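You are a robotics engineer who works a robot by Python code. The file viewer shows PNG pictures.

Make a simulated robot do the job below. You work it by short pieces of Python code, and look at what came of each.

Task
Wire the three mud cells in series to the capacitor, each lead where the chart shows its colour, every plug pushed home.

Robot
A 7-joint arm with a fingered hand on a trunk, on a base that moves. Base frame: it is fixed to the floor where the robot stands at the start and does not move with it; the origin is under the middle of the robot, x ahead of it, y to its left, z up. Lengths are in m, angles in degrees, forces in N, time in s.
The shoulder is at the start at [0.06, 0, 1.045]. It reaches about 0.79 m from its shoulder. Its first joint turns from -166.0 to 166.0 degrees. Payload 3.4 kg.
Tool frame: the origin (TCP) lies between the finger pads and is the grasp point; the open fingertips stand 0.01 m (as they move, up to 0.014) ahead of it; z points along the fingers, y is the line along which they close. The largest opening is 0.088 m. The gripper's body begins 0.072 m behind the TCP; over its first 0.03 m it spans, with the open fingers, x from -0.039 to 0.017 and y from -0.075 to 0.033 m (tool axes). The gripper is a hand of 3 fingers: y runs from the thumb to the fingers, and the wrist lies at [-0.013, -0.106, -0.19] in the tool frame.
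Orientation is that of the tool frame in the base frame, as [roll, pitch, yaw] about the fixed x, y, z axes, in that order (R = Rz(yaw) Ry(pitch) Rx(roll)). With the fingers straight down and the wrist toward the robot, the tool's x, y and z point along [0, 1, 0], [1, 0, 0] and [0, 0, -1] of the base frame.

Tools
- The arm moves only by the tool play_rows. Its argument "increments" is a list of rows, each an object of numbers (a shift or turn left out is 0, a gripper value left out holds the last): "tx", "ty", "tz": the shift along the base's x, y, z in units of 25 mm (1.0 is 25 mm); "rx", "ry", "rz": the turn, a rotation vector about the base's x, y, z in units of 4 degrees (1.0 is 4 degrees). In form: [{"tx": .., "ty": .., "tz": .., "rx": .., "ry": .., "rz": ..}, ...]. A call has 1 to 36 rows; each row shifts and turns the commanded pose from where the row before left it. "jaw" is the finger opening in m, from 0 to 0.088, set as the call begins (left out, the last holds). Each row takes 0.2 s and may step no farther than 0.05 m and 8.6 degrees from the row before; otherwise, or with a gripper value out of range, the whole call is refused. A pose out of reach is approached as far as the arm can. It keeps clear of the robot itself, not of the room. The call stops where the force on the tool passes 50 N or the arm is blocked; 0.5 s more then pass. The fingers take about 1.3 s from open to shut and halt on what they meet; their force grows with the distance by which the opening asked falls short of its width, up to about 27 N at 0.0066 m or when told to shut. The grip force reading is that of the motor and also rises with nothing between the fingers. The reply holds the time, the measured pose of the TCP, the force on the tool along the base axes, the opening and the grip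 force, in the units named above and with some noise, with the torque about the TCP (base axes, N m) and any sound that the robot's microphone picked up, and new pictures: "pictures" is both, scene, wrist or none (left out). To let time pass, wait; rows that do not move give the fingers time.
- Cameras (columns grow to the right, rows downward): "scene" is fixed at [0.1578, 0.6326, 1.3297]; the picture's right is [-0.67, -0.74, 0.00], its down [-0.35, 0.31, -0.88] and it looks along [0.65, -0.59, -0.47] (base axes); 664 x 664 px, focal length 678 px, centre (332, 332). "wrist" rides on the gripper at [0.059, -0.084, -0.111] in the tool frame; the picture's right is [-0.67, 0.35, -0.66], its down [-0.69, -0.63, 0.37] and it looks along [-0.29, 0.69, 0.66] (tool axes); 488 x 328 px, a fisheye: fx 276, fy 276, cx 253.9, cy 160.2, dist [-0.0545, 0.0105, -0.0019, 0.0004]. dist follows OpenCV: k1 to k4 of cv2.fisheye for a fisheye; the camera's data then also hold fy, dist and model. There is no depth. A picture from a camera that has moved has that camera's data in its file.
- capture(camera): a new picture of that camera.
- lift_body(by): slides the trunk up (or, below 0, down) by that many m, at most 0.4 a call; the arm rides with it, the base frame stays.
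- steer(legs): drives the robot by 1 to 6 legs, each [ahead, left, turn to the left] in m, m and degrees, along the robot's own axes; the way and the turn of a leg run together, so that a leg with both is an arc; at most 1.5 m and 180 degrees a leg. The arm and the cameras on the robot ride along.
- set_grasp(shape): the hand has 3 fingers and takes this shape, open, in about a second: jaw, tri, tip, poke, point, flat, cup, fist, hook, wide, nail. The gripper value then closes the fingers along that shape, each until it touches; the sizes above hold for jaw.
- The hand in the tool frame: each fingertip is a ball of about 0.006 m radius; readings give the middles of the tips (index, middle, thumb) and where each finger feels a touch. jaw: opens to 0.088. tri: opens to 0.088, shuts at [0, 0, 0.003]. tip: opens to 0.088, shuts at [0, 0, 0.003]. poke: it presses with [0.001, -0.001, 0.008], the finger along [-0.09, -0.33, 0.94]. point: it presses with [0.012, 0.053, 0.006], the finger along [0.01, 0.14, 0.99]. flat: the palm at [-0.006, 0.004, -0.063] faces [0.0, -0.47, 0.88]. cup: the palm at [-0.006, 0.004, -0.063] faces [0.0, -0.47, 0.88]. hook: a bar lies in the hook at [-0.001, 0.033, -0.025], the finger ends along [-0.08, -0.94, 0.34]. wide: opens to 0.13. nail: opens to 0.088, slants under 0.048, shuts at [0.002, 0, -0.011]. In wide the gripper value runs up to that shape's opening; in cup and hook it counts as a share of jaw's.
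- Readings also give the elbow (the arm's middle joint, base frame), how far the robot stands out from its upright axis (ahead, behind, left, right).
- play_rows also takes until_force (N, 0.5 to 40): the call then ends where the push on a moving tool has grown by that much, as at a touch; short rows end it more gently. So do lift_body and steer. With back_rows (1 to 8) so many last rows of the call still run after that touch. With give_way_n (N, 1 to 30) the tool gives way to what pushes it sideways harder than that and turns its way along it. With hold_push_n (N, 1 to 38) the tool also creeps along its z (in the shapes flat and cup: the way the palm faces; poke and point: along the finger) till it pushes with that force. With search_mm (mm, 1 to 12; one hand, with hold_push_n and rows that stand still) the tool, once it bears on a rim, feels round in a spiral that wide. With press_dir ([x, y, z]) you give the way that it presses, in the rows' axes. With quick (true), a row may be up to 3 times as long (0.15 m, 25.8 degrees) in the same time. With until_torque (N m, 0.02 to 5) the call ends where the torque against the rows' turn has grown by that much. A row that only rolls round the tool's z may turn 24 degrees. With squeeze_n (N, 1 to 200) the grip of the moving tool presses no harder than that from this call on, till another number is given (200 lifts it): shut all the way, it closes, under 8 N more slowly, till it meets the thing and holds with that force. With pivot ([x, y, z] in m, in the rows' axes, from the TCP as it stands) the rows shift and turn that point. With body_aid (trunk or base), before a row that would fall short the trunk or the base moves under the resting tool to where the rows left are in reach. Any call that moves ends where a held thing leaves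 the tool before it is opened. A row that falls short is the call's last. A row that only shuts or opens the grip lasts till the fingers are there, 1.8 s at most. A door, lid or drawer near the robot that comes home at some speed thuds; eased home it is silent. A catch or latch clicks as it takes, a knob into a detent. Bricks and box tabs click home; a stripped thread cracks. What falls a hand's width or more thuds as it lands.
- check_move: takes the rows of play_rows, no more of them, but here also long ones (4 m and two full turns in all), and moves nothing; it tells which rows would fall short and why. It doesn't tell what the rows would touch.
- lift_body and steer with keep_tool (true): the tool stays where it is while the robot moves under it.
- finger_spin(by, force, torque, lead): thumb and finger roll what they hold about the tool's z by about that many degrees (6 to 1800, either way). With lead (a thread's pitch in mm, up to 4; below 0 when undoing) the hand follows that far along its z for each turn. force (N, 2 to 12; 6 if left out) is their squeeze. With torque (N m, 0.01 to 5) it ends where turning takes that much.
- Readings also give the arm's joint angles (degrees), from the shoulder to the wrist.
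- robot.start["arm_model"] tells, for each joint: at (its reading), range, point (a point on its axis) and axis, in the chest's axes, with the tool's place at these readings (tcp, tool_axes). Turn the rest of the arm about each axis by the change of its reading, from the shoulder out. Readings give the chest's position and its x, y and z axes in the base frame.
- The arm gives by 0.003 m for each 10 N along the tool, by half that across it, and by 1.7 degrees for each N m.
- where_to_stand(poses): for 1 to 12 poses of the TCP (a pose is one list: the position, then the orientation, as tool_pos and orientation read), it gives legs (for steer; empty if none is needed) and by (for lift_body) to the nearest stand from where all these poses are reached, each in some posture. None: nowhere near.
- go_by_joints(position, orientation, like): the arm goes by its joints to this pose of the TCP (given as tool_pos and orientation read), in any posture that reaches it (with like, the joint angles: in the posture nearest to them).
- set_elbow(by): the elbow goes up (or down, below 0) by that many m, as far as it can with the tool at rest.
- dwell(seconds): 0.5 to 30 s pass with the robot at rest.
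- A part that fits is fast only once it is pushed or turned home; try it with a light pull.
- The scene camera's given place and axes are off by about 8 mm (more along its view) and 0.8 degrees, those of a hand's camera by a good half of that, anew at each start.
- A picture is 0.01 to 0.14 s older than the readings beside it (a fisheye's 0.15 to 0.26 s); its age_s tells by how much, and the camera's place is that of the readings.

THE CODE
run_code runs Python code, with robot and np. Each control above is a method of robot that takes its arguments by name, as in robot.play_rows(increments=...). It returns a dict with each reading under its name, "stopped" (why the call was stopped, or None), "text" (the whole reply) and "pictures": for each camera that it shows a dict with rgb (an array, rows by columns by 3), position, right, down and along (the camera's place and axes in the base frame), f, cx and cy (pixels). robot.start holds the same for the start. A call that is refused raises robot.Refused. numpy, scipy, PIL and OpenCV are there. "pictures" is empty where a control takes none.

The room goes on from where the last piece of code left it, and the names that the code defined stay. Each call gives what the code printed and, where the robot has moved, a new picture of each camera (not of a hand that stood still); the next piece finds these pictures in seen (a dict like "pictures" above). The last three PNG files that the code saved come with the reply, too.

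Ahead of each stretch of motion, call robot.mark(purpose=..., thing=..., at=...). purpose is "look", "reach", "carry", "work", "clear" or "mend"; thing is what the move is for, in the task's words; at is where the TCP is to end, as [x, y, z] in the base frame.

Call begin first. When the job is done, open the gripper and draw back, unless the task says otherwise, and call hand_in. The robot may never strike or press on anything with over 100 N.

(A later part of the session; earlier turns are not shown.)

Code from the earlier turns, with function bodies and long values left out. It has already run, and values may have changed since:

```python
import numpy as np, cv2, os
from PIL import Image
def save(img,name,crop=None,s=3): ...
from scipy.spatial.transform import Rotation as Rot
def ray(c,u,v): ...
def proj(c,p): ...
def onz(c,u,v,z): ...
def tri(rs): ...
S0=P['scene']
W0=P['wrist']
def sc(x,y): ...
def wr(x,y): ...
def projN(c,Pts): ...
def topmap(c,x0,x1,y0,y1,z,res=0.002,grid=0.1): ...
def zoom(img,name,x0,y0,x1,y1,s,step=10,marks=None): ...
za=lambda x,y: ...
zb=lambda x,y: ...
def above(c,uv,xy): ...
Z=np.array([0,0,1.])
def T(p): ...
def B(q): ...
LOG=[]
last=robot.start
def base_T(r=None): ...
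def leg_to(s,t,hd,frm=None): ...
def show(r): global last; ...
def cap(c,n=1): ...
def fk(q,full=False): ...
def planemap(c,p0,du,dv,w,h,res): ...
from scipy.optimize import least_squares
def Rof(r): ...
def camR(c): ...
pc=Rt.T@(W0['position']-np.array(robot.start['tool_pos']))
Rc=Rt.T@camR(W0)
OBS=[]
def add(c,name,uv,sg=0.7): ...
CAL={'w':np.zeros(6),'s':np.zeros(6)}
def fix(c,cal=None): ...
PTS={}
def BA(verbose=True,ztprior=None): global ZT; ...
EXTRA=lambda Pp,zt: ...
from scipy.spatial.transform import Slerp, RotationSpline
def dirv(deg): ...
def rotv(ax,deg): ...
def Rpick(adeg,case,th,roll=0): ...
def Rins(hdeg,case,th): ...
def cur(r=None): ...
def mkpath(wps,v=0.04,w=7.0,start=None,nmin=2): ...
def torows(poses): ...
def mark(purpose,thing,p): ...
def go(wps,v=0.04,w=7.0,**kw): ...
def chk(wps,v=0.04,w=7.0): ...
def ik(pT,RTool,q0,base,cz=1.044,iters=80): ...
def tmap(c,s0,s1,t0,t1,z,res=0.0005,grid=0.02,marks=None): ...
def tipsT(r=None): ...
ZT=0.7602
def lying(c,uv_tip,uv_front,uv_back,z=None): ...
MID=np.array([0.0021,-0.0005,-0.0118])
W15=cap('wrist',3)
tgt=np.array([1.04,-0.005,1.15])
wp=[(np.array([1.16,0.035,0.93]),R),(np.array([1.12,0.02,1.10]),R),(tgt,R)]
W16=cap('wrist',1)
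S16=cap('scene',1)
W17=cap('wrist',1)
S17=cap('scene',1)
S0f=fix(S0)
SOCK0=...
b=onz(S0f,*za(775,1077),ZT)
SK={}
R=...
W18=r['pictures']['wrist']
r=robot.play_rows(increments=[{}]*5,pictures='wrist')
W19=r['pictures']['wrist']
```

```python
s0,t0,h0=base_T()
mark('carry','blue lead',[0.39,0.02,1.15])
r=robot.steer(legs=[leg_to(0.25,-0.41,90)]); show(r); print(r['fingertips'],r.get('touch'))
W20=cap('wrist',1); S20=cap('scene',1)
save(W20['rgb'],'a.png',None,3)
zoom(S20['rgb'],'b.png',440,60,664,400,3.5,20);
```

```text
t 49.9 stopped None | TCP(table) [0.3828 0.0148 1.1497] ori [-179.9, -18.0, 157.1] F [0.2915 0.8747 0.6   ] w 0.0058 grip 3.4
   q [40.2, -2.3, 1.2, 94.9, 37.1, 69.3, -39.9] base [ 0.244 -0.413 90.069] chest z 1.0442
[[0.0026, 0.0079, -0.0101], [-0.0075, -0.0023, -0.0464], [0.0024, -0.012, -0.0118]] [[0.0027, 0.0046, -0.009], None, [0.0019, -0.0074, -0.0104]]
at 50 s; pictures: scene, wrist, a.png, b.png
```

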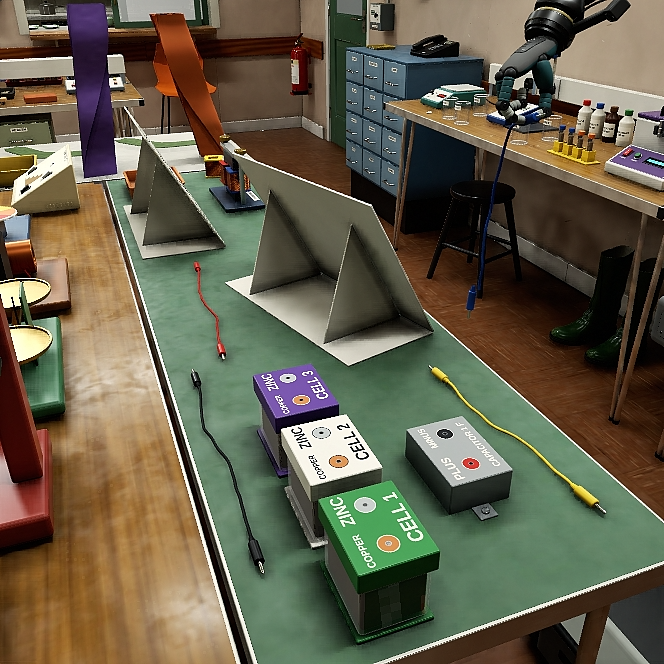

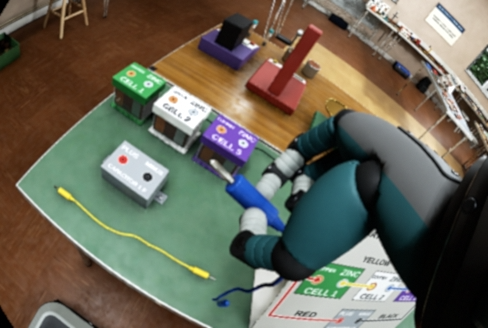

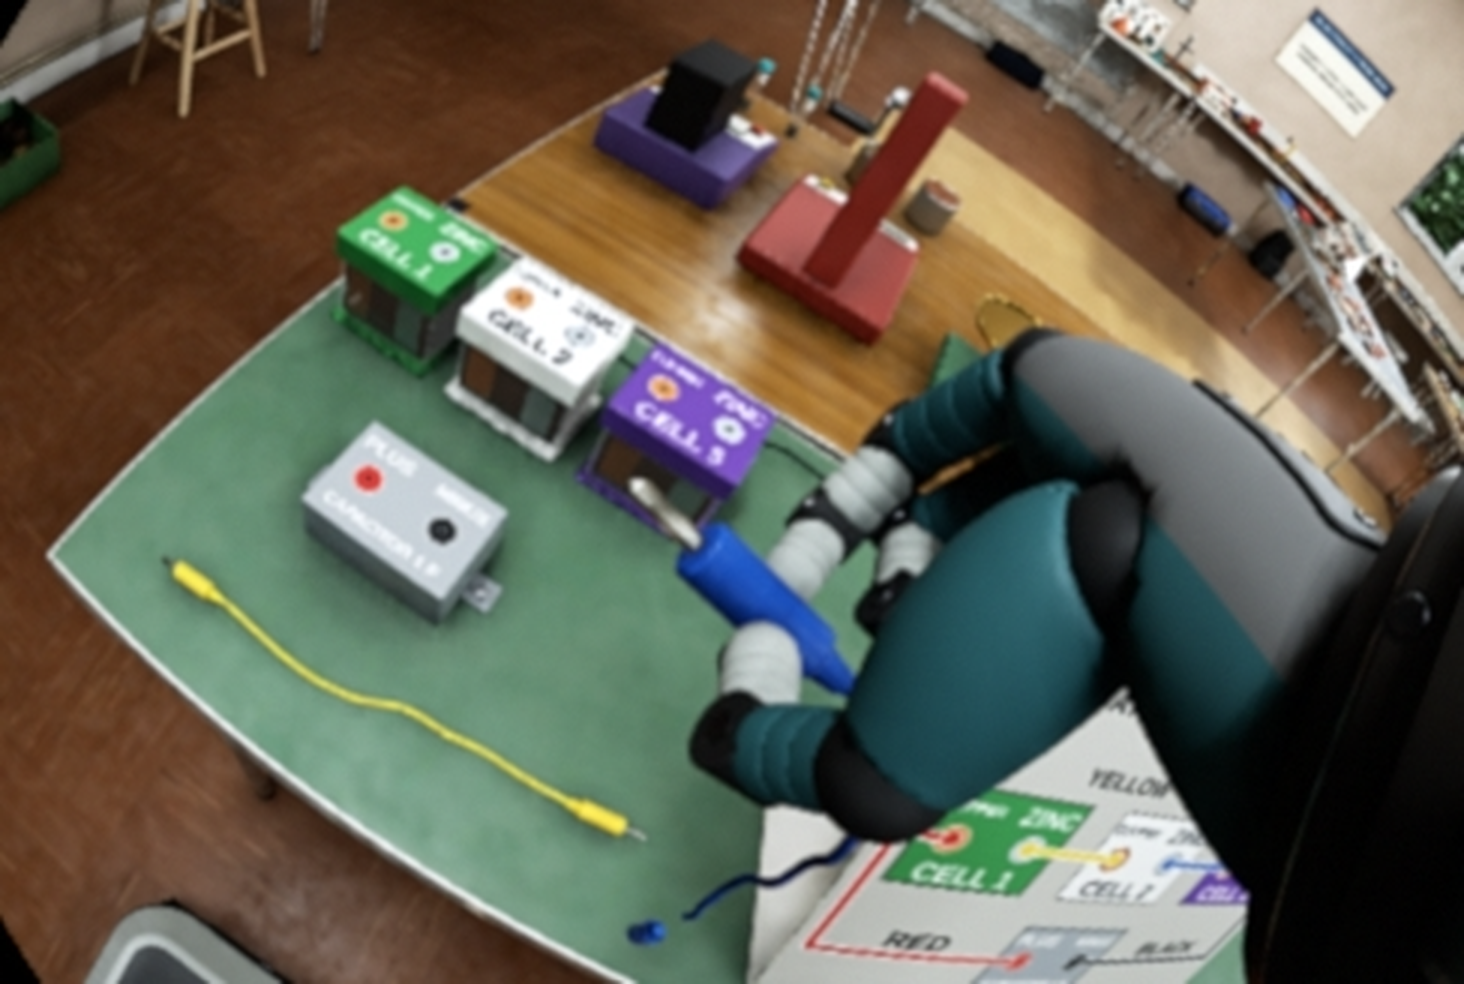

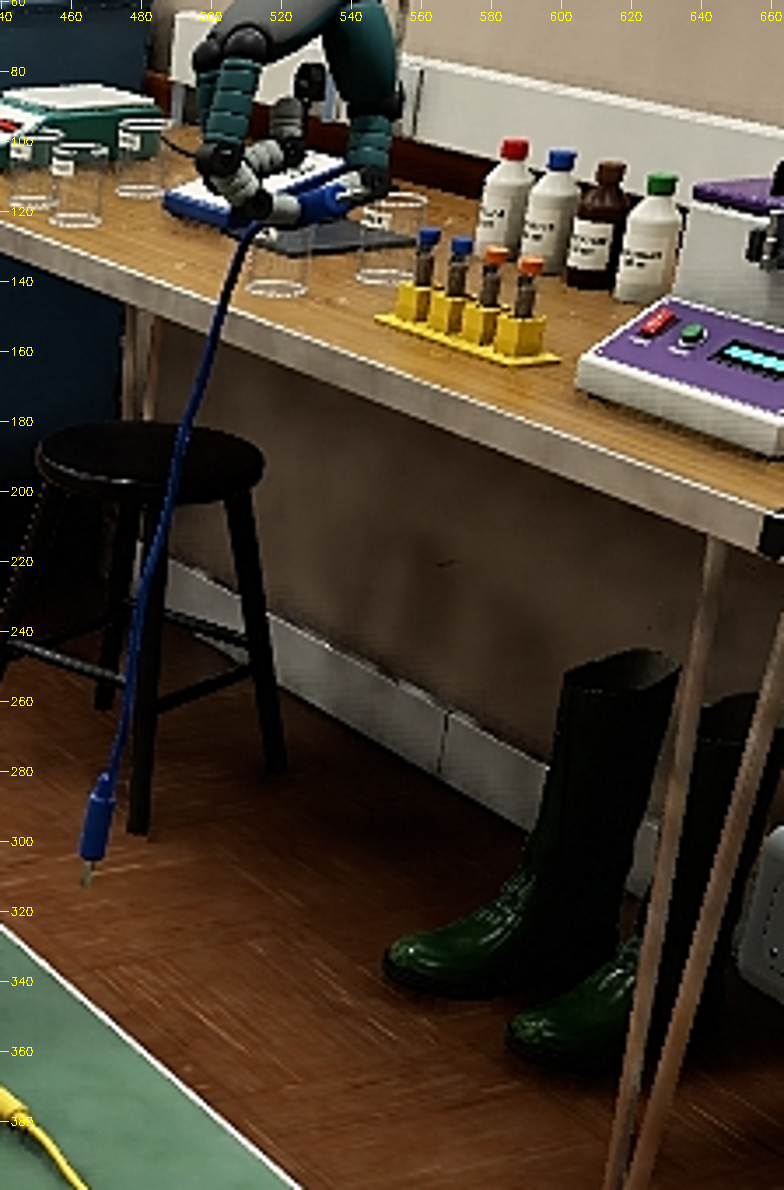

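```python
for n,p in dict(c1cu=(394,221),c1zn=(444,252),c2cu=(519,297),c2zn=(580,336),c3cu=(663,388),c3zn=(729,429),plus=(369,479),minus=(442,531),ytip2=(647,837)).items(): add(W20,n,wr(*p),0.5)
for n,uv in SOCK0.items(): add(S0,n,uv,0.4)
CELLS=['c1cu','c1zn','c2cu','c2zn','c3cu','c3zn']
def EXTRA(Pp,zt):
    r=[]
    if 'c1cu' in Pp:
        zm=np.mean([Pp[n][2] for n in CELLS]); r+=[(Pp[n][2]-zm)/0.0003 for n in CELLS]; r.append((Pp['plus'][2]-Pp['minus'][2])/0.0003)
    return r
BA(True,0.7605)
def toolcam(c,r):
    c=fix(c); p=np.array(r['tool_pos']); R=Rof(r); d=dict(c)
    d['position']=R.T@(c['position']-p)
    for k in ('right','down','along'): d[k]=R.T@c[k]
    return d
WC=dict(W0); WC['position']=pc; WC['right'],WC['down'],WC['along']=Rc.T
def wcam(): return fix(WC)
R20=last
print(tri([ray(wcam(),*wr(632,478)),ray(toolcam(S20,R20),440+352/3.5-.5,60+190/3.5-.5)]))
ft=np.array(R20['fingertips'])
Image.fromarray(np.hstack([zoom(W20['rgb'],None,190,140,310,250,6,10,[proj(wcam(),f) for f in ft]),zoom(S20['rgb'],None,490,90,560,145,12,10,[proj(toolcam(S20,R20),f) for f in ft])])).save('a.png')
```

```text
w [ 0.2878 -1.6498 -1.3106] [-0.5305 -0.2695 -0.3292] s [ 5.3229 -2.1235 19.83  ] [-0.0356  0.2325  0.4187] ZT 0.7606229772333605 0.0004478096228804815
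LB [0.5097 0.2089 0.7622] [1.3 1.4 0.9] [[-0.8, 0.3], [-0.5, -0.1]]
LF [0.5618 0.0276 0.7639] [1.  0.9 1. ] [[-0.3, 1.0], [0.2, 0.8], [-0.0, -0.7], [-0.5, 1.1]]
RB [0.9141 0.3214 0.7614] [1.6 2.4 0.9] [[0.2, -0.3], [0.2, 0.1]]
RF [0.9659 0.1413 0.7615] [1.  1.3 0.9] [[-1.9, 0.0], [-0.2, 0.7], [0.2, 0.4], [0.3, -1.5]]
TL [0.5194 0.17   1.024 ] [1.1 1.5 1. ] [[-0.6, 0.2], [-0.2, -0.8]]
TR [0.9239 0.2831 1.0219] [1.8 1.7 1.3] [[-0.6, 0.2], [-0.1, -0.6]]
btip [1.1345 0.0374 0.7665] [0.6 1.  0.9] [[0.4, -0.6], [-0.0, 0.6], [-0.1, -0.0]]
c1cu [0.0506 0.3522 0.854 ] [1.1 1.4 1.2] [[-0.0, -0.3], [0.0, -0.1]]
c1zn [0.1059 0.3523 0.8541] [1.1 1.4 1.2] [[0.4, -0.1], [0.1, 0.0]]
c2cu [0.1789 0.3525 0.8542] [1.1 1.3 1.2] [[0.1, 0.2], [0.0, 0.1]]
c2zn [0.2349 0.3527 0.8541] [1.1 1.3 1.2] [[0.0, -0.1], [0.0, -0.0]]
c3cu [0.3078 0.353  0.8541] [1.2 1.2 1.1] [[0.1, -0.0], [0.0, 0.0]]
c3zn [0.3638 0.3531 0.8541] [1.2 1.2 1.1] [[-0.1, 0.1], [-0.0, -0.0]]
capFL [0.1512 0.1432 0.7611] [1.2 1.4 1. ] [[-0.5, 0.8], [-0.4, -0.2]]
capFR [0.2727 0.1478 0.7606] [1.6 2.2 1.1] [[-0.0, 0.0]]
ch2 [1.1143 0.2751 0.7636] [1.  2.1 1.3] [[0.9, 0.1], [0.4, 0.3], [0.4, 0.2], [-0.8, -0.8]]
minus [0.2404 0.1839 0.8049] [0.9 1.1 1.1] [[0.5, -0.0], [0.1, 0.1]]
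plus [0.1767 0.1839 0.8048] [0.9 1.2 1.1] [[0.2, -0.2], [0.1, -0.0]]
rtip2 [1.0456 0.3546 0.7663] [1.3 3.6 1.1] [[0.4, -0.6], [-0.5, 0.2]]
screw [0.1394 0.1823 0.7632] [1.3 1.4 1.4] [[0.0, -0.0], [0.0, 0.0]]
ytip1 [0.0829 0.0567 0.7664] [1.2 1.4 0.9] [[-0.8, 0.4], [-0.4, -0.5]]
ytip2 [0.4563 0.0915 0.766 ] [0.9 0.9 0.9] [[0.0, -0.1], [0.1, 0.0], [-0.2, -1.5], [-0.1, 0.4], [0.3, 0.4]]
[[0.5, 0.4], [-1.0, -1.7], [0.9, -0.1], [0.6, -0.0], [0.3, 0.1]]
(array([ 0.0369,  0.0049, -0.0082]), [np.float64(0.0005668311276295111), np.float64(0.0005668311276294992)])
at 50 s; pictures: a.png
```

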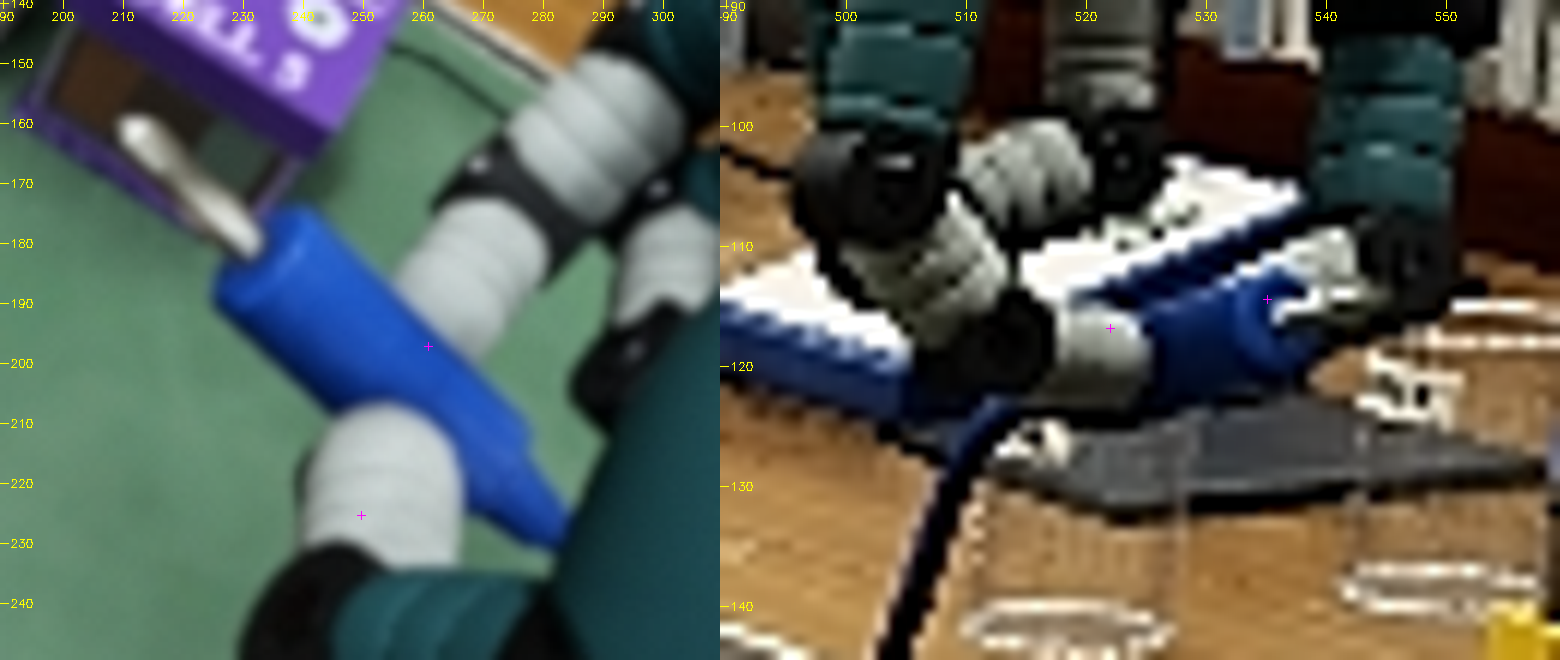

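```python
SK={n:T(PTS[n]) for n in SOCK0}
def Rdown(hdeg,a):
    "tool axes (table frame) that point the plug axis a (tool frame) straight down, fingers heading hdeg"
    a=np.array(a,float)/np.linalg.norm(a); z=np.array([0,0,1.]); f=z-a*(a@z); f/=np.linalg.norm(f)
    h=dirv(hdeg); return np.stack([-Z,h,np.cross(-Z,h)],1)@np.stack([a,f,np.cross(a,f)],1).T
def slerp(R0,R1,k): return Slerp([0,1],Rot.from_matrix([R0,R1]))(k).as_matrix()
G=np.array([0.0025,-0.002,-0.0105]); a_t=np.array([0.0345,0.005,0.0035]); a_t/=np.linalg.norm(a_t)
p,R=cur(); Rf=Rdown(40,a_t)
def atG(g,R): return (np.array(g)-R@G,R)
wp=[atG([0.415,0.15,ZT+0.385],slerp(R,Rf,0.2)),atG([0.432,0.228,ZT+0.36],slerp(R,Rf,0.38)),atG([0.415,0.247,ZT+0.315],slerp(R,Rf,0.5)),atG([0.36,0.295,ZT+0.25],slerp(R,Rf,0.75)),atG([0.32,0.337,ZT+0.19],slerp(R,Rf,0.95)),atG(SK['c3cu']+[0,0,0.034+0.022],Rf)]
CAMBOX=np.array([0.0635,-0.091,-0.120]); WRIST=np.array([-0.013,-0.106,-0.19])
q=last['joint angles']
for pp,RR in mkpath(wp,0.025,5)[::3]:
    q,e1,e2,pts=ik(pp,RR,q,base_T()); print(q.round(0),round(e1,4),'wrist',pts[5].round(3),'cam',(pp+RR@CAMBOX).round(3))
chk(wp,0.025,5);
```

```text
[ 40.  -3.   1.  95.  37.  69. -40.] 0.0 wrist [ 0.452 -0.092  1.326] cam [ 0.358 -0.076  1.284]
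[ 38.   5.   4.  86.  33.  64. -40.] 0.0 wrist [ 0.449 -0.047  1.327] cam [ 0.36  -0.033  1.274]
[ 33.  17.   7.  73.  24.  57. -41.] 0.0001 wrist [0.441 0.016 1.32 ] cam [0.362 0.027 1.253]
[ 28.  28.   7.  60.  15.  51. -44.] 0.0002 wrist [0.43  0.071 1.302] cam [0.366 0.082 1.22 ]
[ 23.  33.   6.  61.   8.  38. -50.] 0.0001 wrist [0.406 0.1   1.263] cam [0.362 0.112 1.17 ]
[ 16.  32.   2.  73.   0.  19. -51.] 0.0 wrist [0.362 0.107 1.199] cam [0.338 0.123 1.099]
[ -1.  36. -14.  78.  -9.   4. -45.] 0.0 wrist [0.316 0.119 1.145] cam [0.314 0.141 1.042]
[-20.  48. -36.  78.  -7.  -8. -41.] 0.0001 wrist [0.278 0.133 1.084] cam [0.297 0.163 0.985]
[-30.  67. -53.  72.   6. -17. -44.] 0.0 wrist [0.251 0.15  1.016] cam [0.288 0.188 0.926]
[-31.  83. -62.  63.  20. -18. -47.] 0.0 wrist [0.238 0.163 0.958] cam [0.283 0.206 0.874]
27 every row is in reach
fingertips at the last pose, as now bent (base frame): [[0.713, 0.177, 0.908], [0.683, 0.157, 0.923], [0.718, 0.158, 0.912]]
at 54 s; pictures: scene, wrist
```

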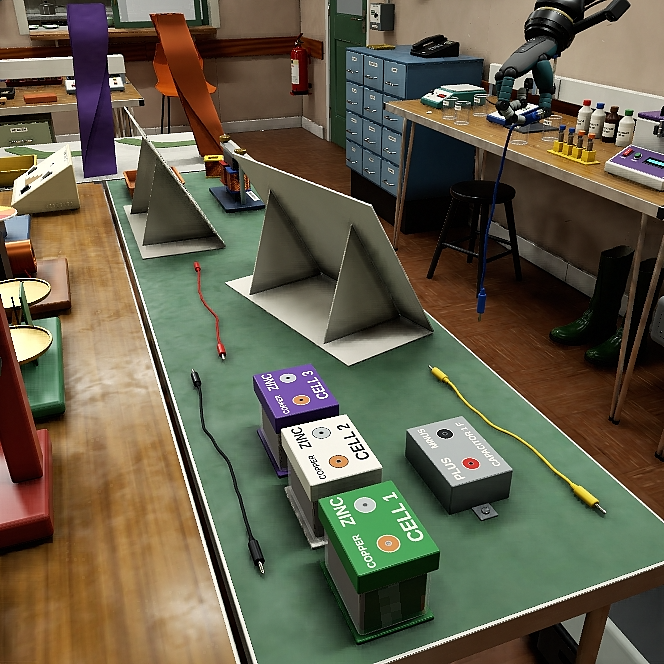

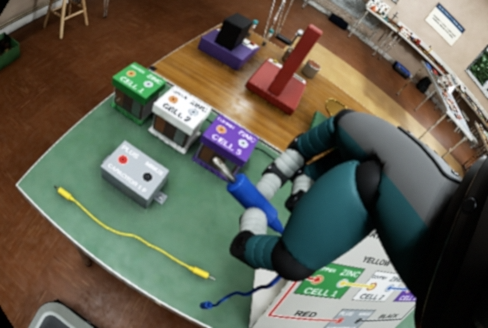

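```python
mark('carry','blue lead',wp[-1][0])
r=go(wp,0.025,5); print(r['fingertips'],r.get('touch'))
def look(center,wbox=None,half=45,n=2,marks=()):
    global Wl,Sl
    Wl=cap('wrist',n); Sl=cap('scene',n); LOG.append((Wl,Sl,last))
    ms=[B(center)]+[B(m) for m in marks]
    u,v=proj(fix(Sl),ms[0]); x0,y0=int(u-half),int(v-half*1.5)
    a=zoom(Sl['rgb'],None,x0,y0,x0+2*half,y0+2*half,360/half,10,[proj(fix(Sl),m) for m in ms])
    wb=wbox or (160,120,304,264)
    b=zoom(Wl['rgb'],None,*wb,720/(wb[3]-wb[1]),10,[proj(fix(Wl),m) for m in ms])
    h=min(len(a),len(b)); Image.fromarray(np.hstack([a[:h],b[:h]])).save('a.png'); print('scene crop',x0,y0,360/half,'wrist crop',wb,720/(wb[3]-wb[1]))
look(SK['c3cu'],(150,110,310,270),half=60)
```

```text
t 60.5 stopped None | TCP(table) [0.315  0.3622 0.9109] ori [-125.5, 80.0, -107.1] F [-0.3533  0.072   0.7   ] w 0.0064 grip 4.1
   q [-28.9, 80.0, -56.6, 63.4, 20.9, -19.0, -53.7] base [ 0.244 -0.413 90.069] chest z 1.0439
   rows 27 err mm [-0.4 -0.5  0.3] deg 0.18
[[0.0026, 0.0079, -0.0101], [-0.0075, -0.0023, -0.0464], [0.0022, -0.0122, -0.0114]] [[0.0024, 0.0049, -0.0095], None, [0.0029, -0.0084, -0.0109]]
scene crop 240 309 6.0 wrist crop (150, 110, 310, 270) 4.5
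at 61 s; pictures: scene, wrist, a.png
```

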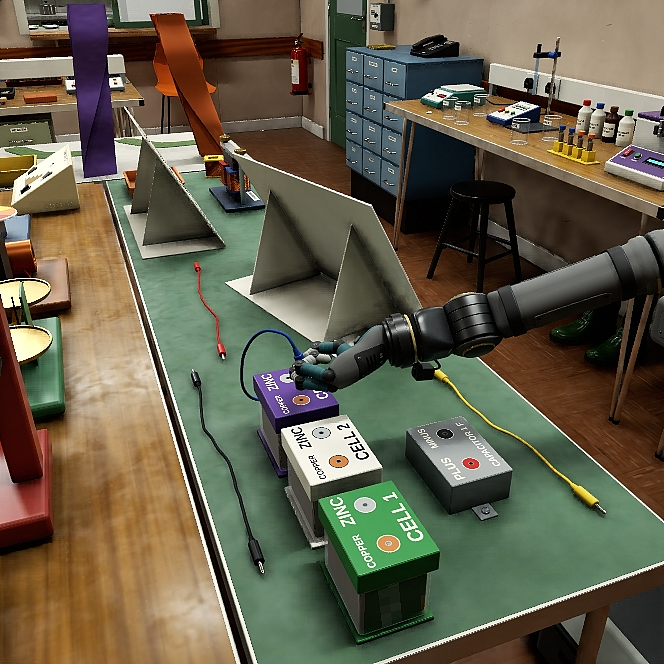

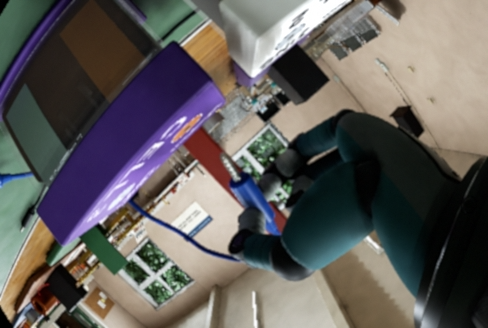

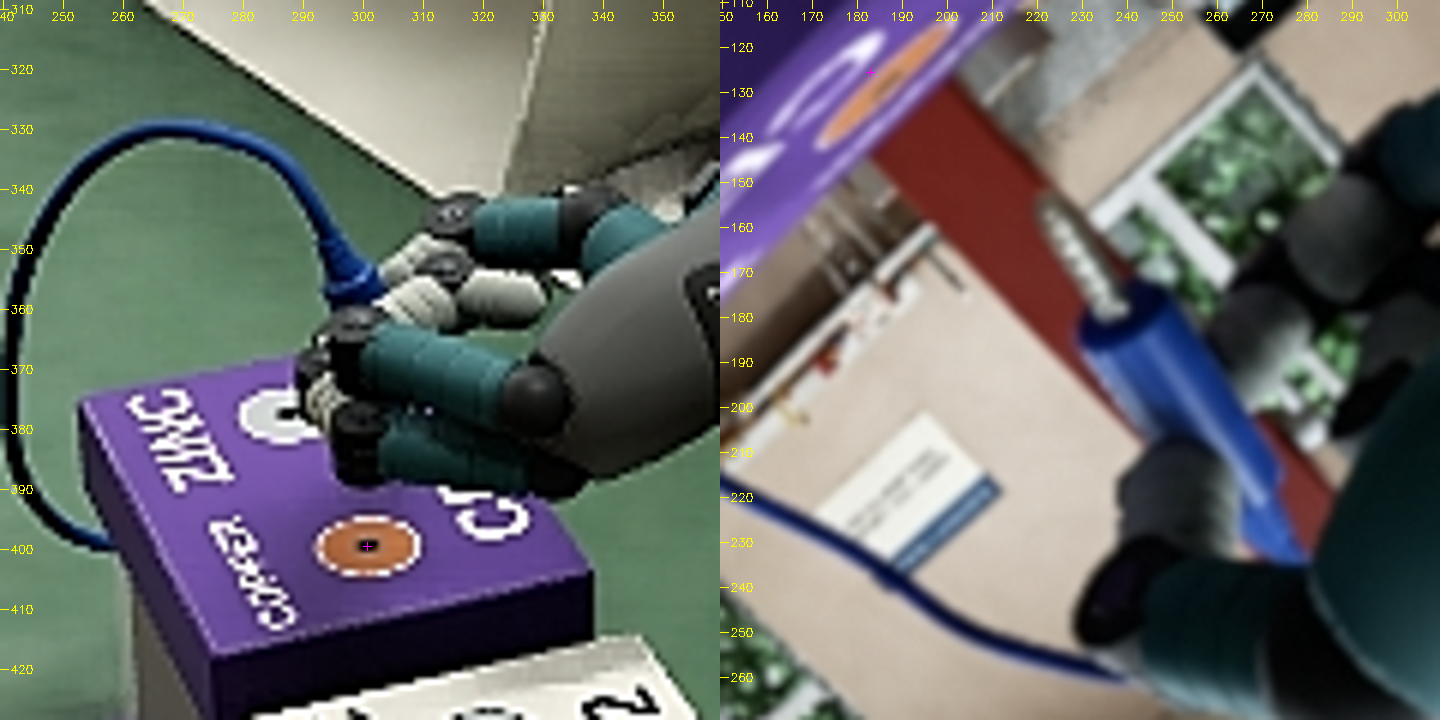

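```python
add(Wl,'c3cu',(150+(886-720)/4.5-.5,110+88/4.5-.5),0.4)
BA(False,0.7605); SK={n:T(PTS[n]) for n in SOCK0}; print(CAL,SK['c3cu'],proj(fix(Wl),PTS['c3cu']),OBS[-1][2:4])
LP,LB_,LR=0.016,0.030,0.010   # pin, body, relief
def fitplug(obs,r=None,a0=None,sg_g=0.0012):
    "obs: (picture, distance from the pin tip, u, v, sigma); returns tip, axis (table frame), grasp distance"
    r=r or last; p,R=cur(r); ft=np.array(r['fingertips']); g0=p+R@((ft[0]+ft[2])/2)
    a0=np.array([0,0,-1.]) if a0 is None else a0
    cs={id(o[0]):fix(o[0]) for o in obs}
    def un(x):
        a=x[3:6]/np.linalg.norm(x[3:6]); return x[:3],a
    def res(x):
        tip,a=un(x); e=g0-tip; d=-e@a
        return np.concatenate([(proj(cs[id(c)],B(tip-a*l))-[u,v])/sg for c,l,u,v,sg in obs]+[(e+a*d)/sg_g,[(np.linalg.norm(x[3:6])-1)*100]])
    s=least_squares(res,np.r_[g0+a0*0.033,a0],x_scale=[.001]*3+[.03]*3)
    tip,a=un(s.x); sd=np.sqrt(np.diag(np.linalg.inv(s.jac.T@s.jac)))
    print('tip',tip,'+-',(sd[:3]*1e3).round(1),'axis',a,'tilt',round(np.degrees(np.arccos(-a[2])),1),'tool axis',R.T@a,'grasp at',round((tip-g0)@a,4),'res',s.fun.round(1))
    return tip,a
wz=lambda x,y,wb=(150,110),s=4.5:(wb[0]+(x-720)/s-.5,wb[1]+y/s-.5)
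sz=lambda x,y,o=(240,309),s=6.0:(o[0]+x/s-.5,o[1]+y/s-.5)
tip,a=fitplug([(Wl,0,*wz(1042,196),0.5),(Wl,LP,*wz(1118,312),0.5),(Wl,LP+LB_,*wz(1248,500),1.5),(Sl,LP+LB_,*sz(350,278),0.6),(Sl,LP+LB_+LR,*sz(328,232),0.8)])
ms=[tip-a*l for l in (0,LP,LP+LB_,LP+LB_+LR)]
Image.fromarray(np.hstack([zoom(Sl['rgb'],None,270,335,350,415,9,10,[proj(fix(Sl),B(m)) for m in ms]),zoom(Wl['rgb'],None,170,120,290,240,6,10,[proj(fix(Wl),B(m)) for m in ms])])).save('a.png')
save(Wl['rgb'],'b.png',None,3)
```

```text
{'w': array([-0.0001, -0.002 , -0.0017, -0.0084, -0.0035, -0.0053]), 's': array([ 0.0068, -0.005 ,  0.0201, -0.0025,  0.0028,  0.0098])} [0.3076 0.3529 0.856 ] [186.3112 128.9715] (186.38888888888889, 129.05555555555554)
tip [0.3013 0.3404 0.8766] +- [0.3 1.6 0.2] axis [-0.191  -0.3074 -0.9322] tilt 21.2 tool axis [ 0.9683  0.0261 -0.2485] grasp at 0.0363 res [-0.6 -0.4  0.6  0.3 -0.2 -0.2 -0.9 -0.6 -0.1  0.4 -0.   1.4 -0.5  0. ]
at 61 s; pictures: a.png, b.png
```

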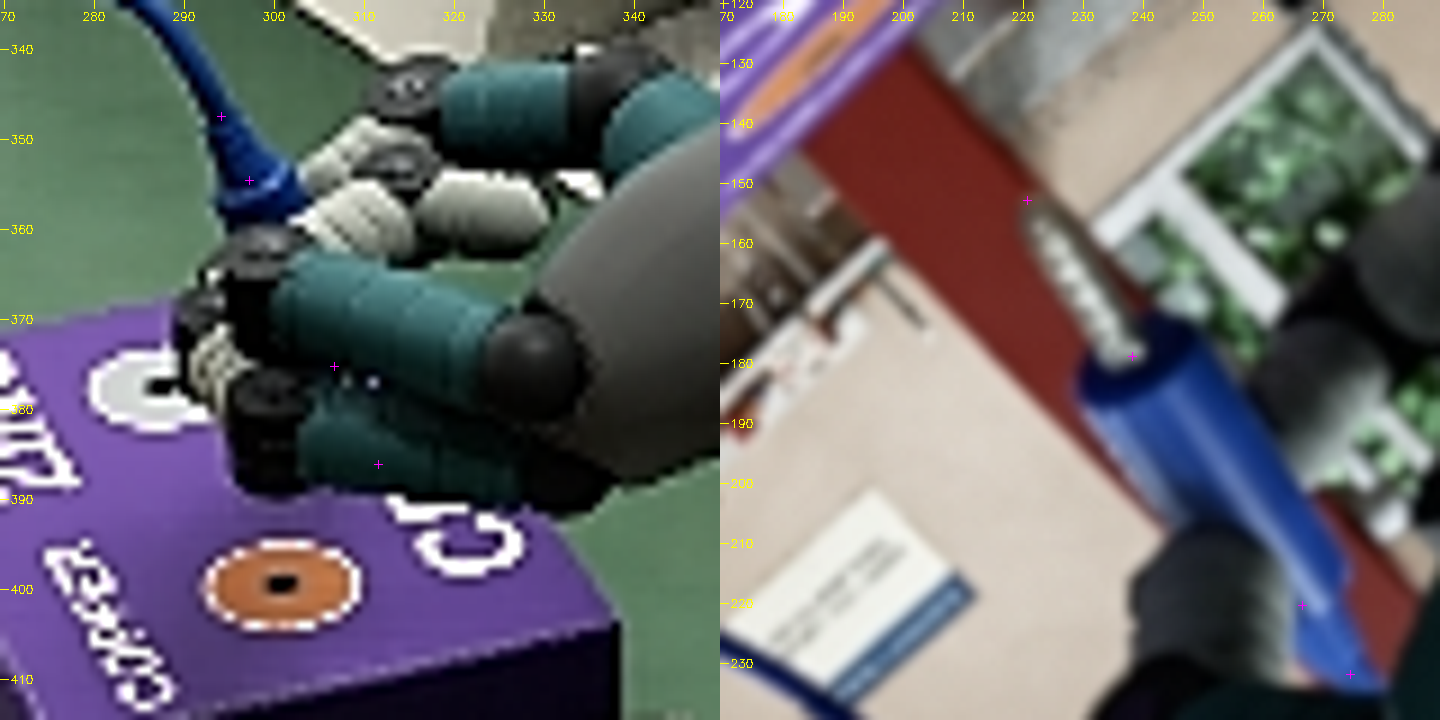

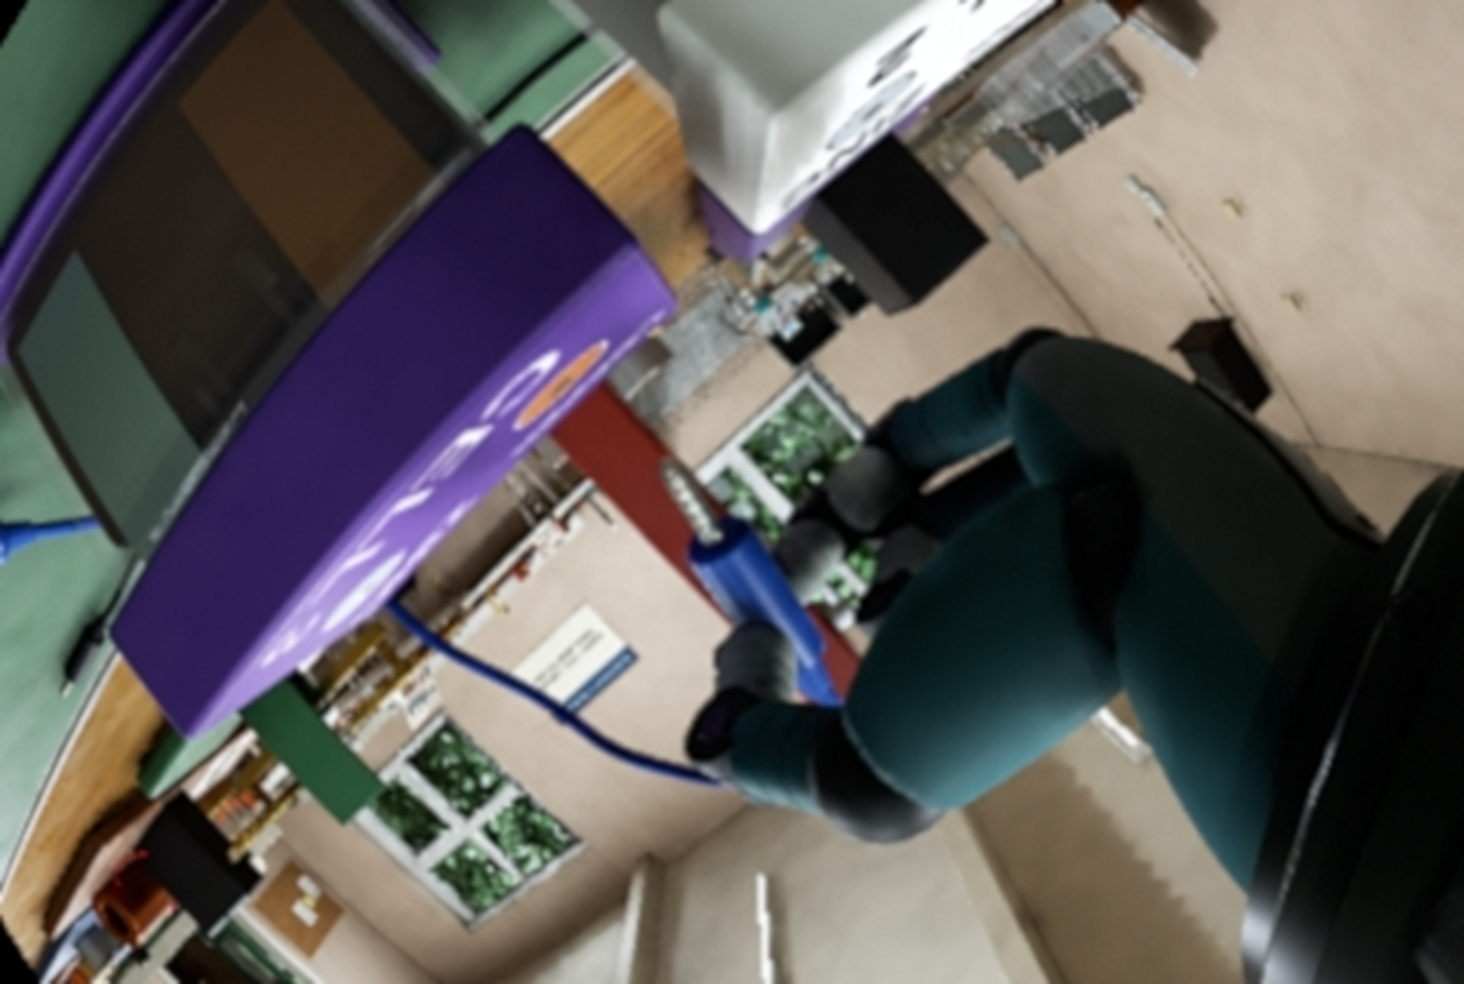

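```python
p,R=cur(); tip_t=R.T@(tip-p); a_t=R.T@a
for dh in (25,35,45):
    R2=rotv(Z,dh)@R; p2=SK['c3cu']+[0,0,0.006]-R2@tip_t
    q,e1,e2,pts=ik(p2,R2,last['joint angles'],base_T()); print(dh,q.round(0),round(e1,4),'elbow',pts[3].round(3),'wrist',pts[5].round(3),'cam',(p2+R2@CAMBOX).round(3))
    R3=R2; g=SK['c3cu']+[0,0,0.020]; q,e1,e2,pts=ik(g-R3@G,R3,q,base_T()); print('   home',q.round(0),round(e1,4),'cam',(g-R3@G+R2@CAMBOX).round(3))
    chk([(p2,R2)])
```

```text
25 [-12.  78. -42.  57. -22. -43. -36.] 0.0001 elbow [ 0.214 -0.094  1.075] wrist [0.326 0.166 0.943] cam [0.348 0.224 0.859]
   home [-13.  78. -42.  62. -19. -46. -40.] 0.0 cam [0.348 0.209 0.84 ]
6 every row is in reach
fingertips at the last pose, as now bent (base frame): [[0.715, 0.188, 0.893], [0.696, 0.157, 0.908], [0.727, 0.173, 0.896]]
35 [ -6.  80. -42.  50. -33. -52. -30.] 0.0 elbow [ 0.24  -0.091  1.063] wrist [0.358 0.172 0.943] cam [0.37  0.233 0.859]
   home [ -7.  80. -41.  56. -30. -55. -34.] 0.0 cam [0.372 0.218 0.84 ]
8 every row is in reach
fingertips at the last pose, as now bent (base frame): [[0.711, 0.187, 0.893], [0.698, 0.154, 0.908], [0.726, 0.175, 0.896]]
45 [  2.  86. -43.  36. -41. -58. -23.] 0.0001 elbow [ 0.276 -0.092  1.036] wrist [0.389 0.184 0.943] cam [0.39  0.246 0.859]
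   home [  0.  85. -42.  43. -39. -62. -28.] 0.0001 cam [0.394 0.231 0.84 ]
9 every row is in reach
fingertips at the last pose, as now bent (base frame): [[0.707, 0.186, 0.894], [0.7, 0.151, 0.909], [0.725, 0.177, 0.897]]
at 61 s; pictures: scene, wrist
```

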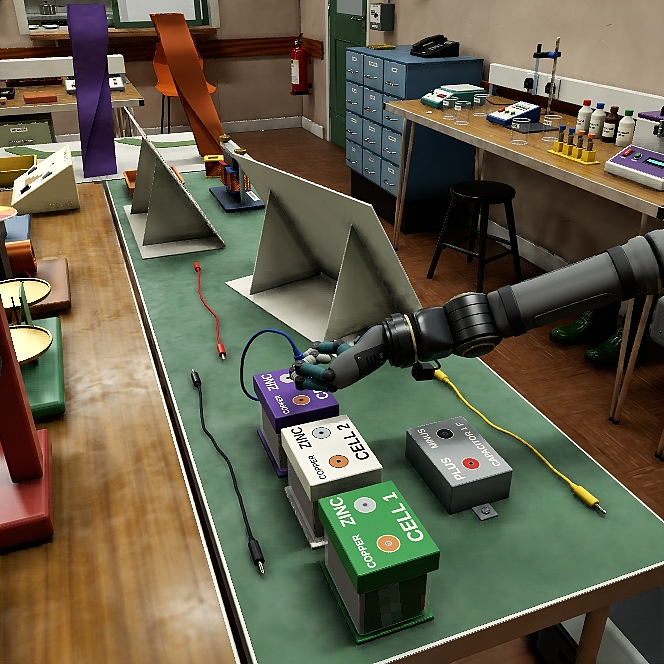

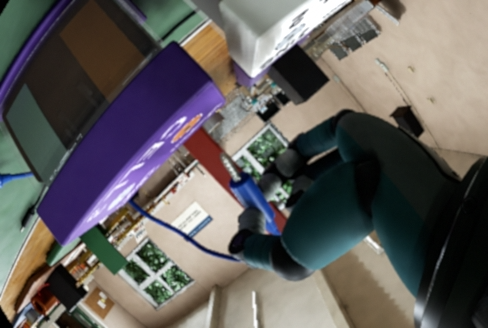

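```python
R2=rotv(Z,40)@R; p2=SK['c3cu']+[0,0,0.007]-R2@tip_t
mark('carry','blue lead',p2)
r=go([(p2,R2)],w=6,jaw=0.0,squeeze_n=15); print(r['fingertips'],r.get('touch'))
look(SK['c3cu'],(170,110,300,240),half=40)
```

```text
t 62.9 stopped None | TCP(table) [0.3034 0.3775 0.8965] ori [-123.8, 80.1, -65.5] F [-0.0755  0.1852  0.    ] w 0.0053 grip 6.2
   q [-3.8, 83.3, -46.2, 45.3, -33.8, -56.4, -25.9] base [ 0.244 -0.413 90.069] chest z 1.044
   rows 9 err mm [0.6 0.9 0.8] deg 0.32
[[0.0026, 0.0079, -0.0101], [-0.007, -0.0026, -0.0493], [0.0036, -0.0111, -0.0115]] [[0.0021, 0.0046, -0.0104], None, [0.0034, -0.0073, -0.0113]]
scene crop 260 339 9.0 wrist crop (170, 110, 300, 240) 5.538461538461538
at 63 s; pictures: scene, wrist, a.png
```

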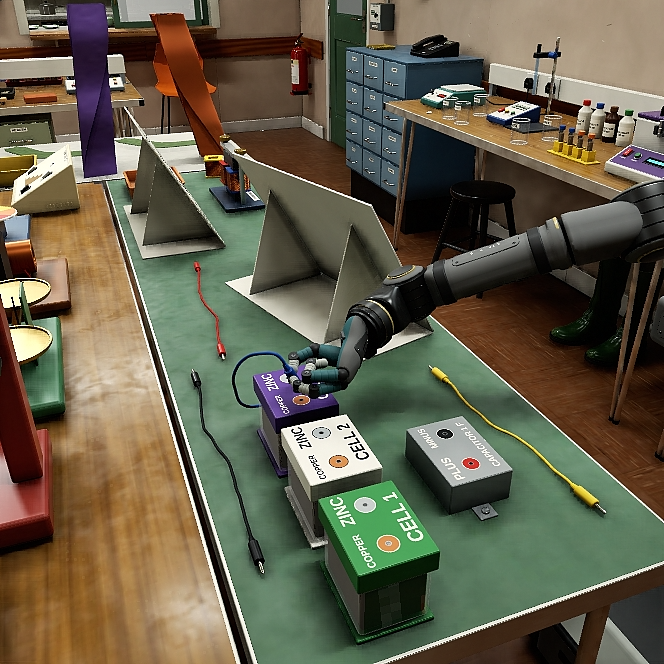

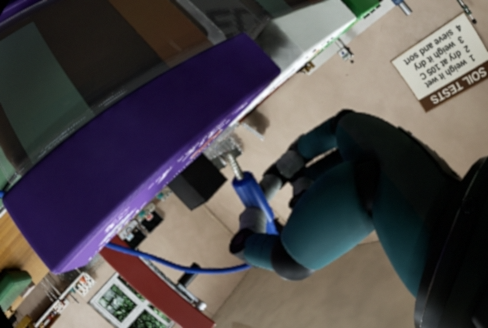

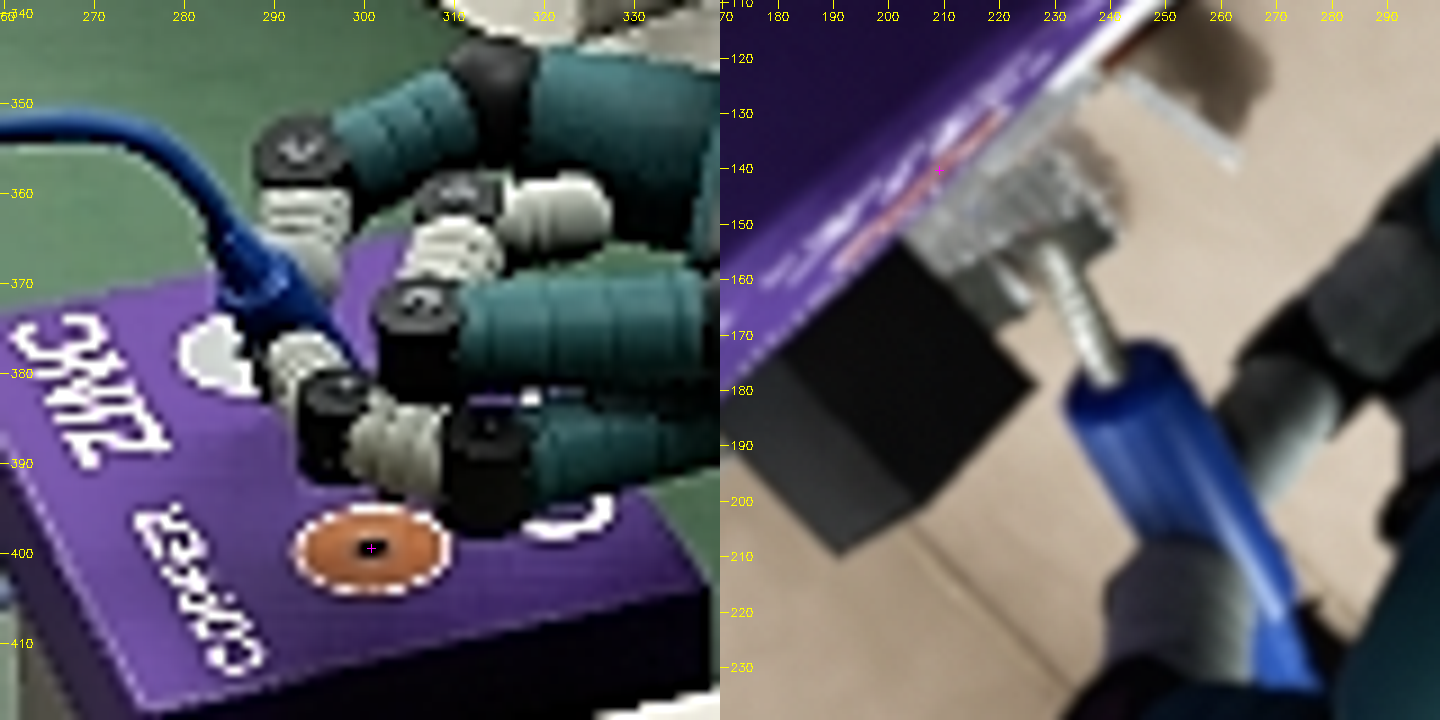

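```python
add(Wl,'c3cu',(205.6,143.7),0.4)
BA(True,0.7605); SK={n:T(PTS[n]) for n in SOCK0}
wz2=lambda x,y:wz(x,y,(170,110),5.53846); sz2=lambda x,y:sz(x,y,(260,339),9)
tip,a=fitplug([(Wl,0,*wz2(1042,232),0.7),(Wl,LP,*wz2(1108,384),0.5),(Wl,LP+LB_,*wz2(1265,610),2),(Sl,LP+LB_,*sz2(252,284),0.6),(Sl,LP+LB_+LR,*sz2(218,228),0.8)])
RB_=0.0057
def outline(c,tip,a,box,s):
    c=fix(c); im=zoom(c['rgb'],None,*box,s,10)
    px=lambda P:tuple(int(round(x)) for x in (proj(c,B(P))-box[:2]+0.5)*s)
    v=T(c['position'])-tip; n=np.cross(a,v); n/=np.linalg.norm(n); m=np.cross(a,n)
    for l0,l1,rad in ((0,LP,0.002),(LP,LP+LB_,RB_),(LP+LB_,LP+LB_+LR,0.003)):
        for sg in (1,-1): cv2.line(im,px(tip-a*l0+sg*n*rad),px(tip-a*l1+sg*n*rad),(0,255,255),1)
    for l in (LP,LP+LB_):
        pts=np.array([px(tip-a*l+RB_*(n*np.cos(t)+m*np.sin(t))) for t in np.linspace(0,6.283,25)]); cv2.polylines(im,[pts],True,(0,255,255),1)
    cv2.drawMarker(im,px(tip),(255,0,255),cv2.MARKER_CROSS,9,1)
    return im
Image.fromarray(np.hstack([outline(Sl,tip,a,(270,350,330,410),12),outline(Wl,tip,a,(185,125,305,245),6)])).save('a.png')
print('tip-socket',(tip-SK['c3cu'])*1e3)
```

```text
w [-0.0611 -2.102  -1.3381] [-0.3902 -0.1183 -0.3003] s [ 2.9013 -4.9489 17.3867] [-0.1531  0.2659  0.5069] ZT 0.7609438081589792 0.00043986061393398544
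LB [0.5094 0.2109 0.7628] [1.2 1.3 0.9] [[-0.7, 0.4], [-0.5, 0.1]]
LF [0.5616 0.0288 0.7646] [0.9 0.9 1. ] [[-1.0, 1.2], [0.4, 1.0], [0.1, -0.6], [-0.3, 0.9]]
RB [0.9135 0.3234 0.7621] [1.5 2.3 0.8] [[0.2, -0.1], [0.2, 0.3]]
RF [0.9654 0.1428 0.7621] [0.9 1.2 0.9] [[-2.1, 0.1], [-0.5, 0.8], [0.2, 0.5], [0.4, -1.5]]
TL [0.5189 0.1716 1.025 ] [0.9 1.4 0.9] [[-0.4, 0.1], [-0.1, -0.5]]
TR [0.9235 0.2845 1.0232] [1.6 1.6 1.3] [[-0.7, 0.2], [-0.1, -0.7]]
btip [1.1341 0.0383 0.7668] [0.6 1.  0.9] [[0.1, -0.3], [-0.2, 0.8], [-0.0, -0.1]]
c1cu [0.0506 0.3546 0.8556] [0.9 1.  0.7] [[0.1, -0.4], [0.1, -0.1]]
c1zn [0.1059 0.3546 0.8557] [0.9 1.  0.7] [[0.5, -0.2], [0.1, 0.0]]
c2cu [0.179  0.3547 0.8557] [0.9 0.9 0.6] [[0.2, 0.1], [0.0, 0.1]]
c2zn [0.2349 0.3549 0.8557] [0.9 0.9 0.6] [[0.2, -0.2], [0.1, -0.0]]
c3cu [0.3077 0.3559 0.8558] [0.5 0.4 0.6] [[0.3, -0.4], [-0.4, 0.1], [-0.1, 0.3], [0.0, -0.4]]
c3zn [0.3638 0.3553 0.8557] [1.  0.9 0.6] [[-0.0, -0.1], [0.0, -0.0]]
capFL [0.1519 0.1445 0.7613] [1.2 1.4 0.9] [[-0.7, 0.8], [-0.5, -0.4]]
capFR [0.2718 0.1496 0.7609] [1.6 2.2 1.1] [[-0.0, -0.0]]
ch2 [1.1138 0.2769 0.7644] [0.9 2.  1.2] [[0.7, 0.1], [0.4, 0.4], [0.3, 0.2], [-0.6, -0.8]]
minus [0.2403 0.1858 0.8059] [0.8 0.9 0.8] [[0.5, -0.0], [0.2, 0.1]]
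plus [0.1766 0.1859 0.8058] [0.8 1.  0.8] [[0.3, -0.2], [0.1, -0.0]]
rtip2 [1.0446 0.3584 0.7667] [1.2 3.4 1.1] [[0.3, -0.5], [-0.4, 0.2]]
screw [0.1402 0.1837 0.7632] [1.2 1.3 1.3] [[-0.1, 0.1], [-0.0, -0.0]]
ytip1 [0.0833 0.0578 0.7665] [1.2 1.4 0.9] [[-1.2, 0.4], [-0.5, -0.7]]
ytip2 [0.4562 0.093  0.7667] [0.8 0.8 0.8] [[-0.7, 0.0], [0.3, 0.2], [-0.0, -1.4], [0.1, 0.3], [0.2, 0.6]]
[[0.3, 1.8], [-1.2, -0.4], [1.1, 1.4], [1.1, 0.1], [0.8, 0.3]]
tip [0.3063 0.3501 0.8652] +- [0.9 1.5 0.2] axis [ 0.0509 -0.4788 -0.8764] tilt 28.8 tool axis [ 0.9262  0.0002 -0.3769] grasp at 0.0337 res [-1.8  0.7  2.  -1.  -2.6 -0.3 -0.3 -1.2 -0.5  0.2 -0.9 -0.  -0.  -0. ]
tip-socket [-1.4433 -5.7173  9.3501]
at 63 s; pictures: a.png
```

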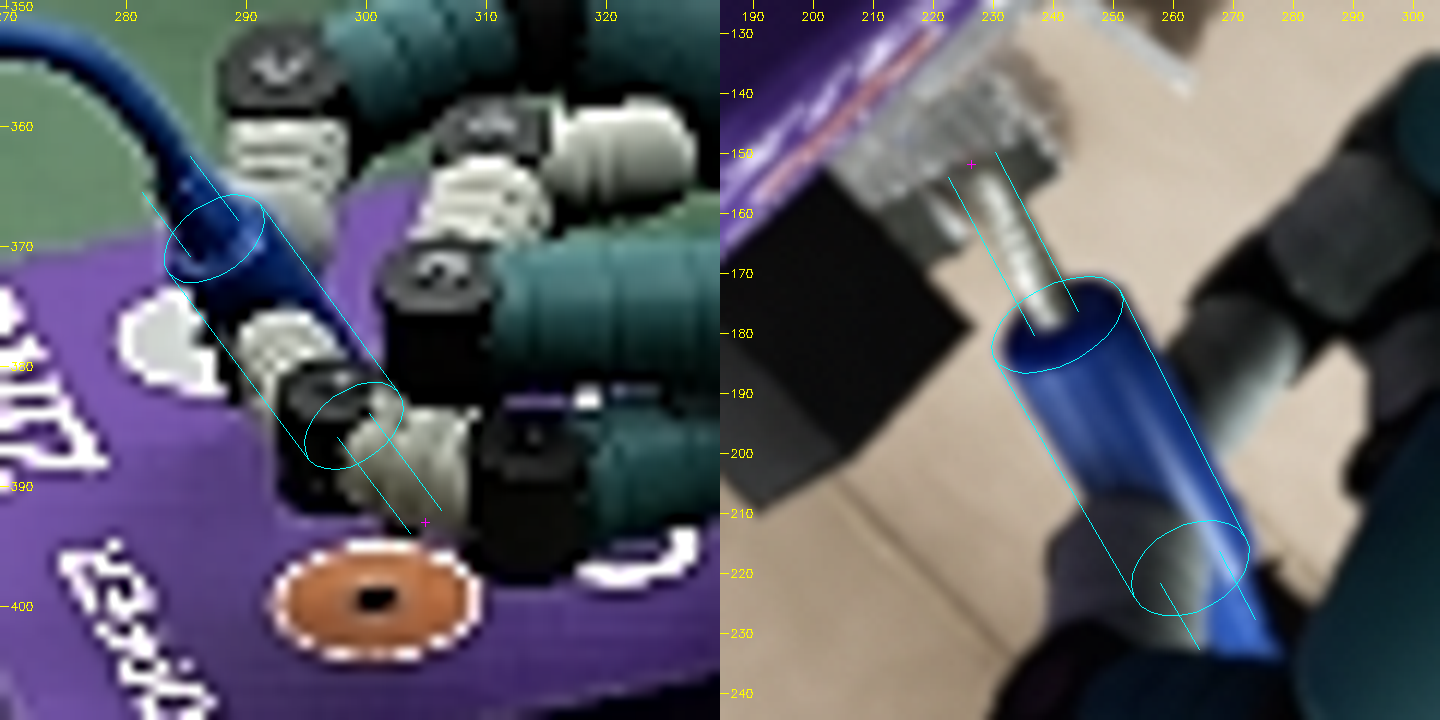

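```python
p,R=cur(); ball=tip-a*0.002
d=SK['c3cu']-ball
mark('work','blue lead plug into cell 3 copper',p+d)
poses=[(p,R),(p+d*[0.6,0.6,0.25],R),(p+d+[0,0,0.005],R),(p+d+[0,0,0.003],R),(p+d+[0,0,0.0015],R),(p+d+[0,0,0.0],R),(p+d,R),(p+d,R)]
r=robot.play_rows(increments=torows(poses)); show(r); print(r['fingertips'],r.get('touch'),r.get('mean force'))
print('moved',(cur()[0]-p)*1e3,'asked',d*1e3)
look(SK['c3cu'],(170,110,300,240),half=40)
```

```text
t 65.4 stopped None | TCP(table) [0.3056 0.3833 0.8879] ori [-124.0, 80.0, -65.8] F [ 0.6688 -0.0514  0.2   ] w 0.0052 grip 6.2
   q [-1.3, 86.7, -45.9, 38.9, -33.9, -54.3, -25.0] base [ 0.244 -0.413 90.069] chest z 1.0439
[[0.0028, 0.0072, -0.0096], [-0.007, -0.0026, -0.0493], [0.0019, -0.0117, -0.0118]] [[0.002, 0.0034, -0.009], None, [0.0012, -0.0083, -0.0108]] [0.38, 0.18, 0.63]
moved [ 2.1537  5.8448 -8.6   ] asked [  1.5451   4.7596 -11.1029]
scene crop 260 339 9.0 wrist crop (170, 110, 300, 240) 5.538461538461538
at 65 s; pictures: scene, wrist, a.png
```

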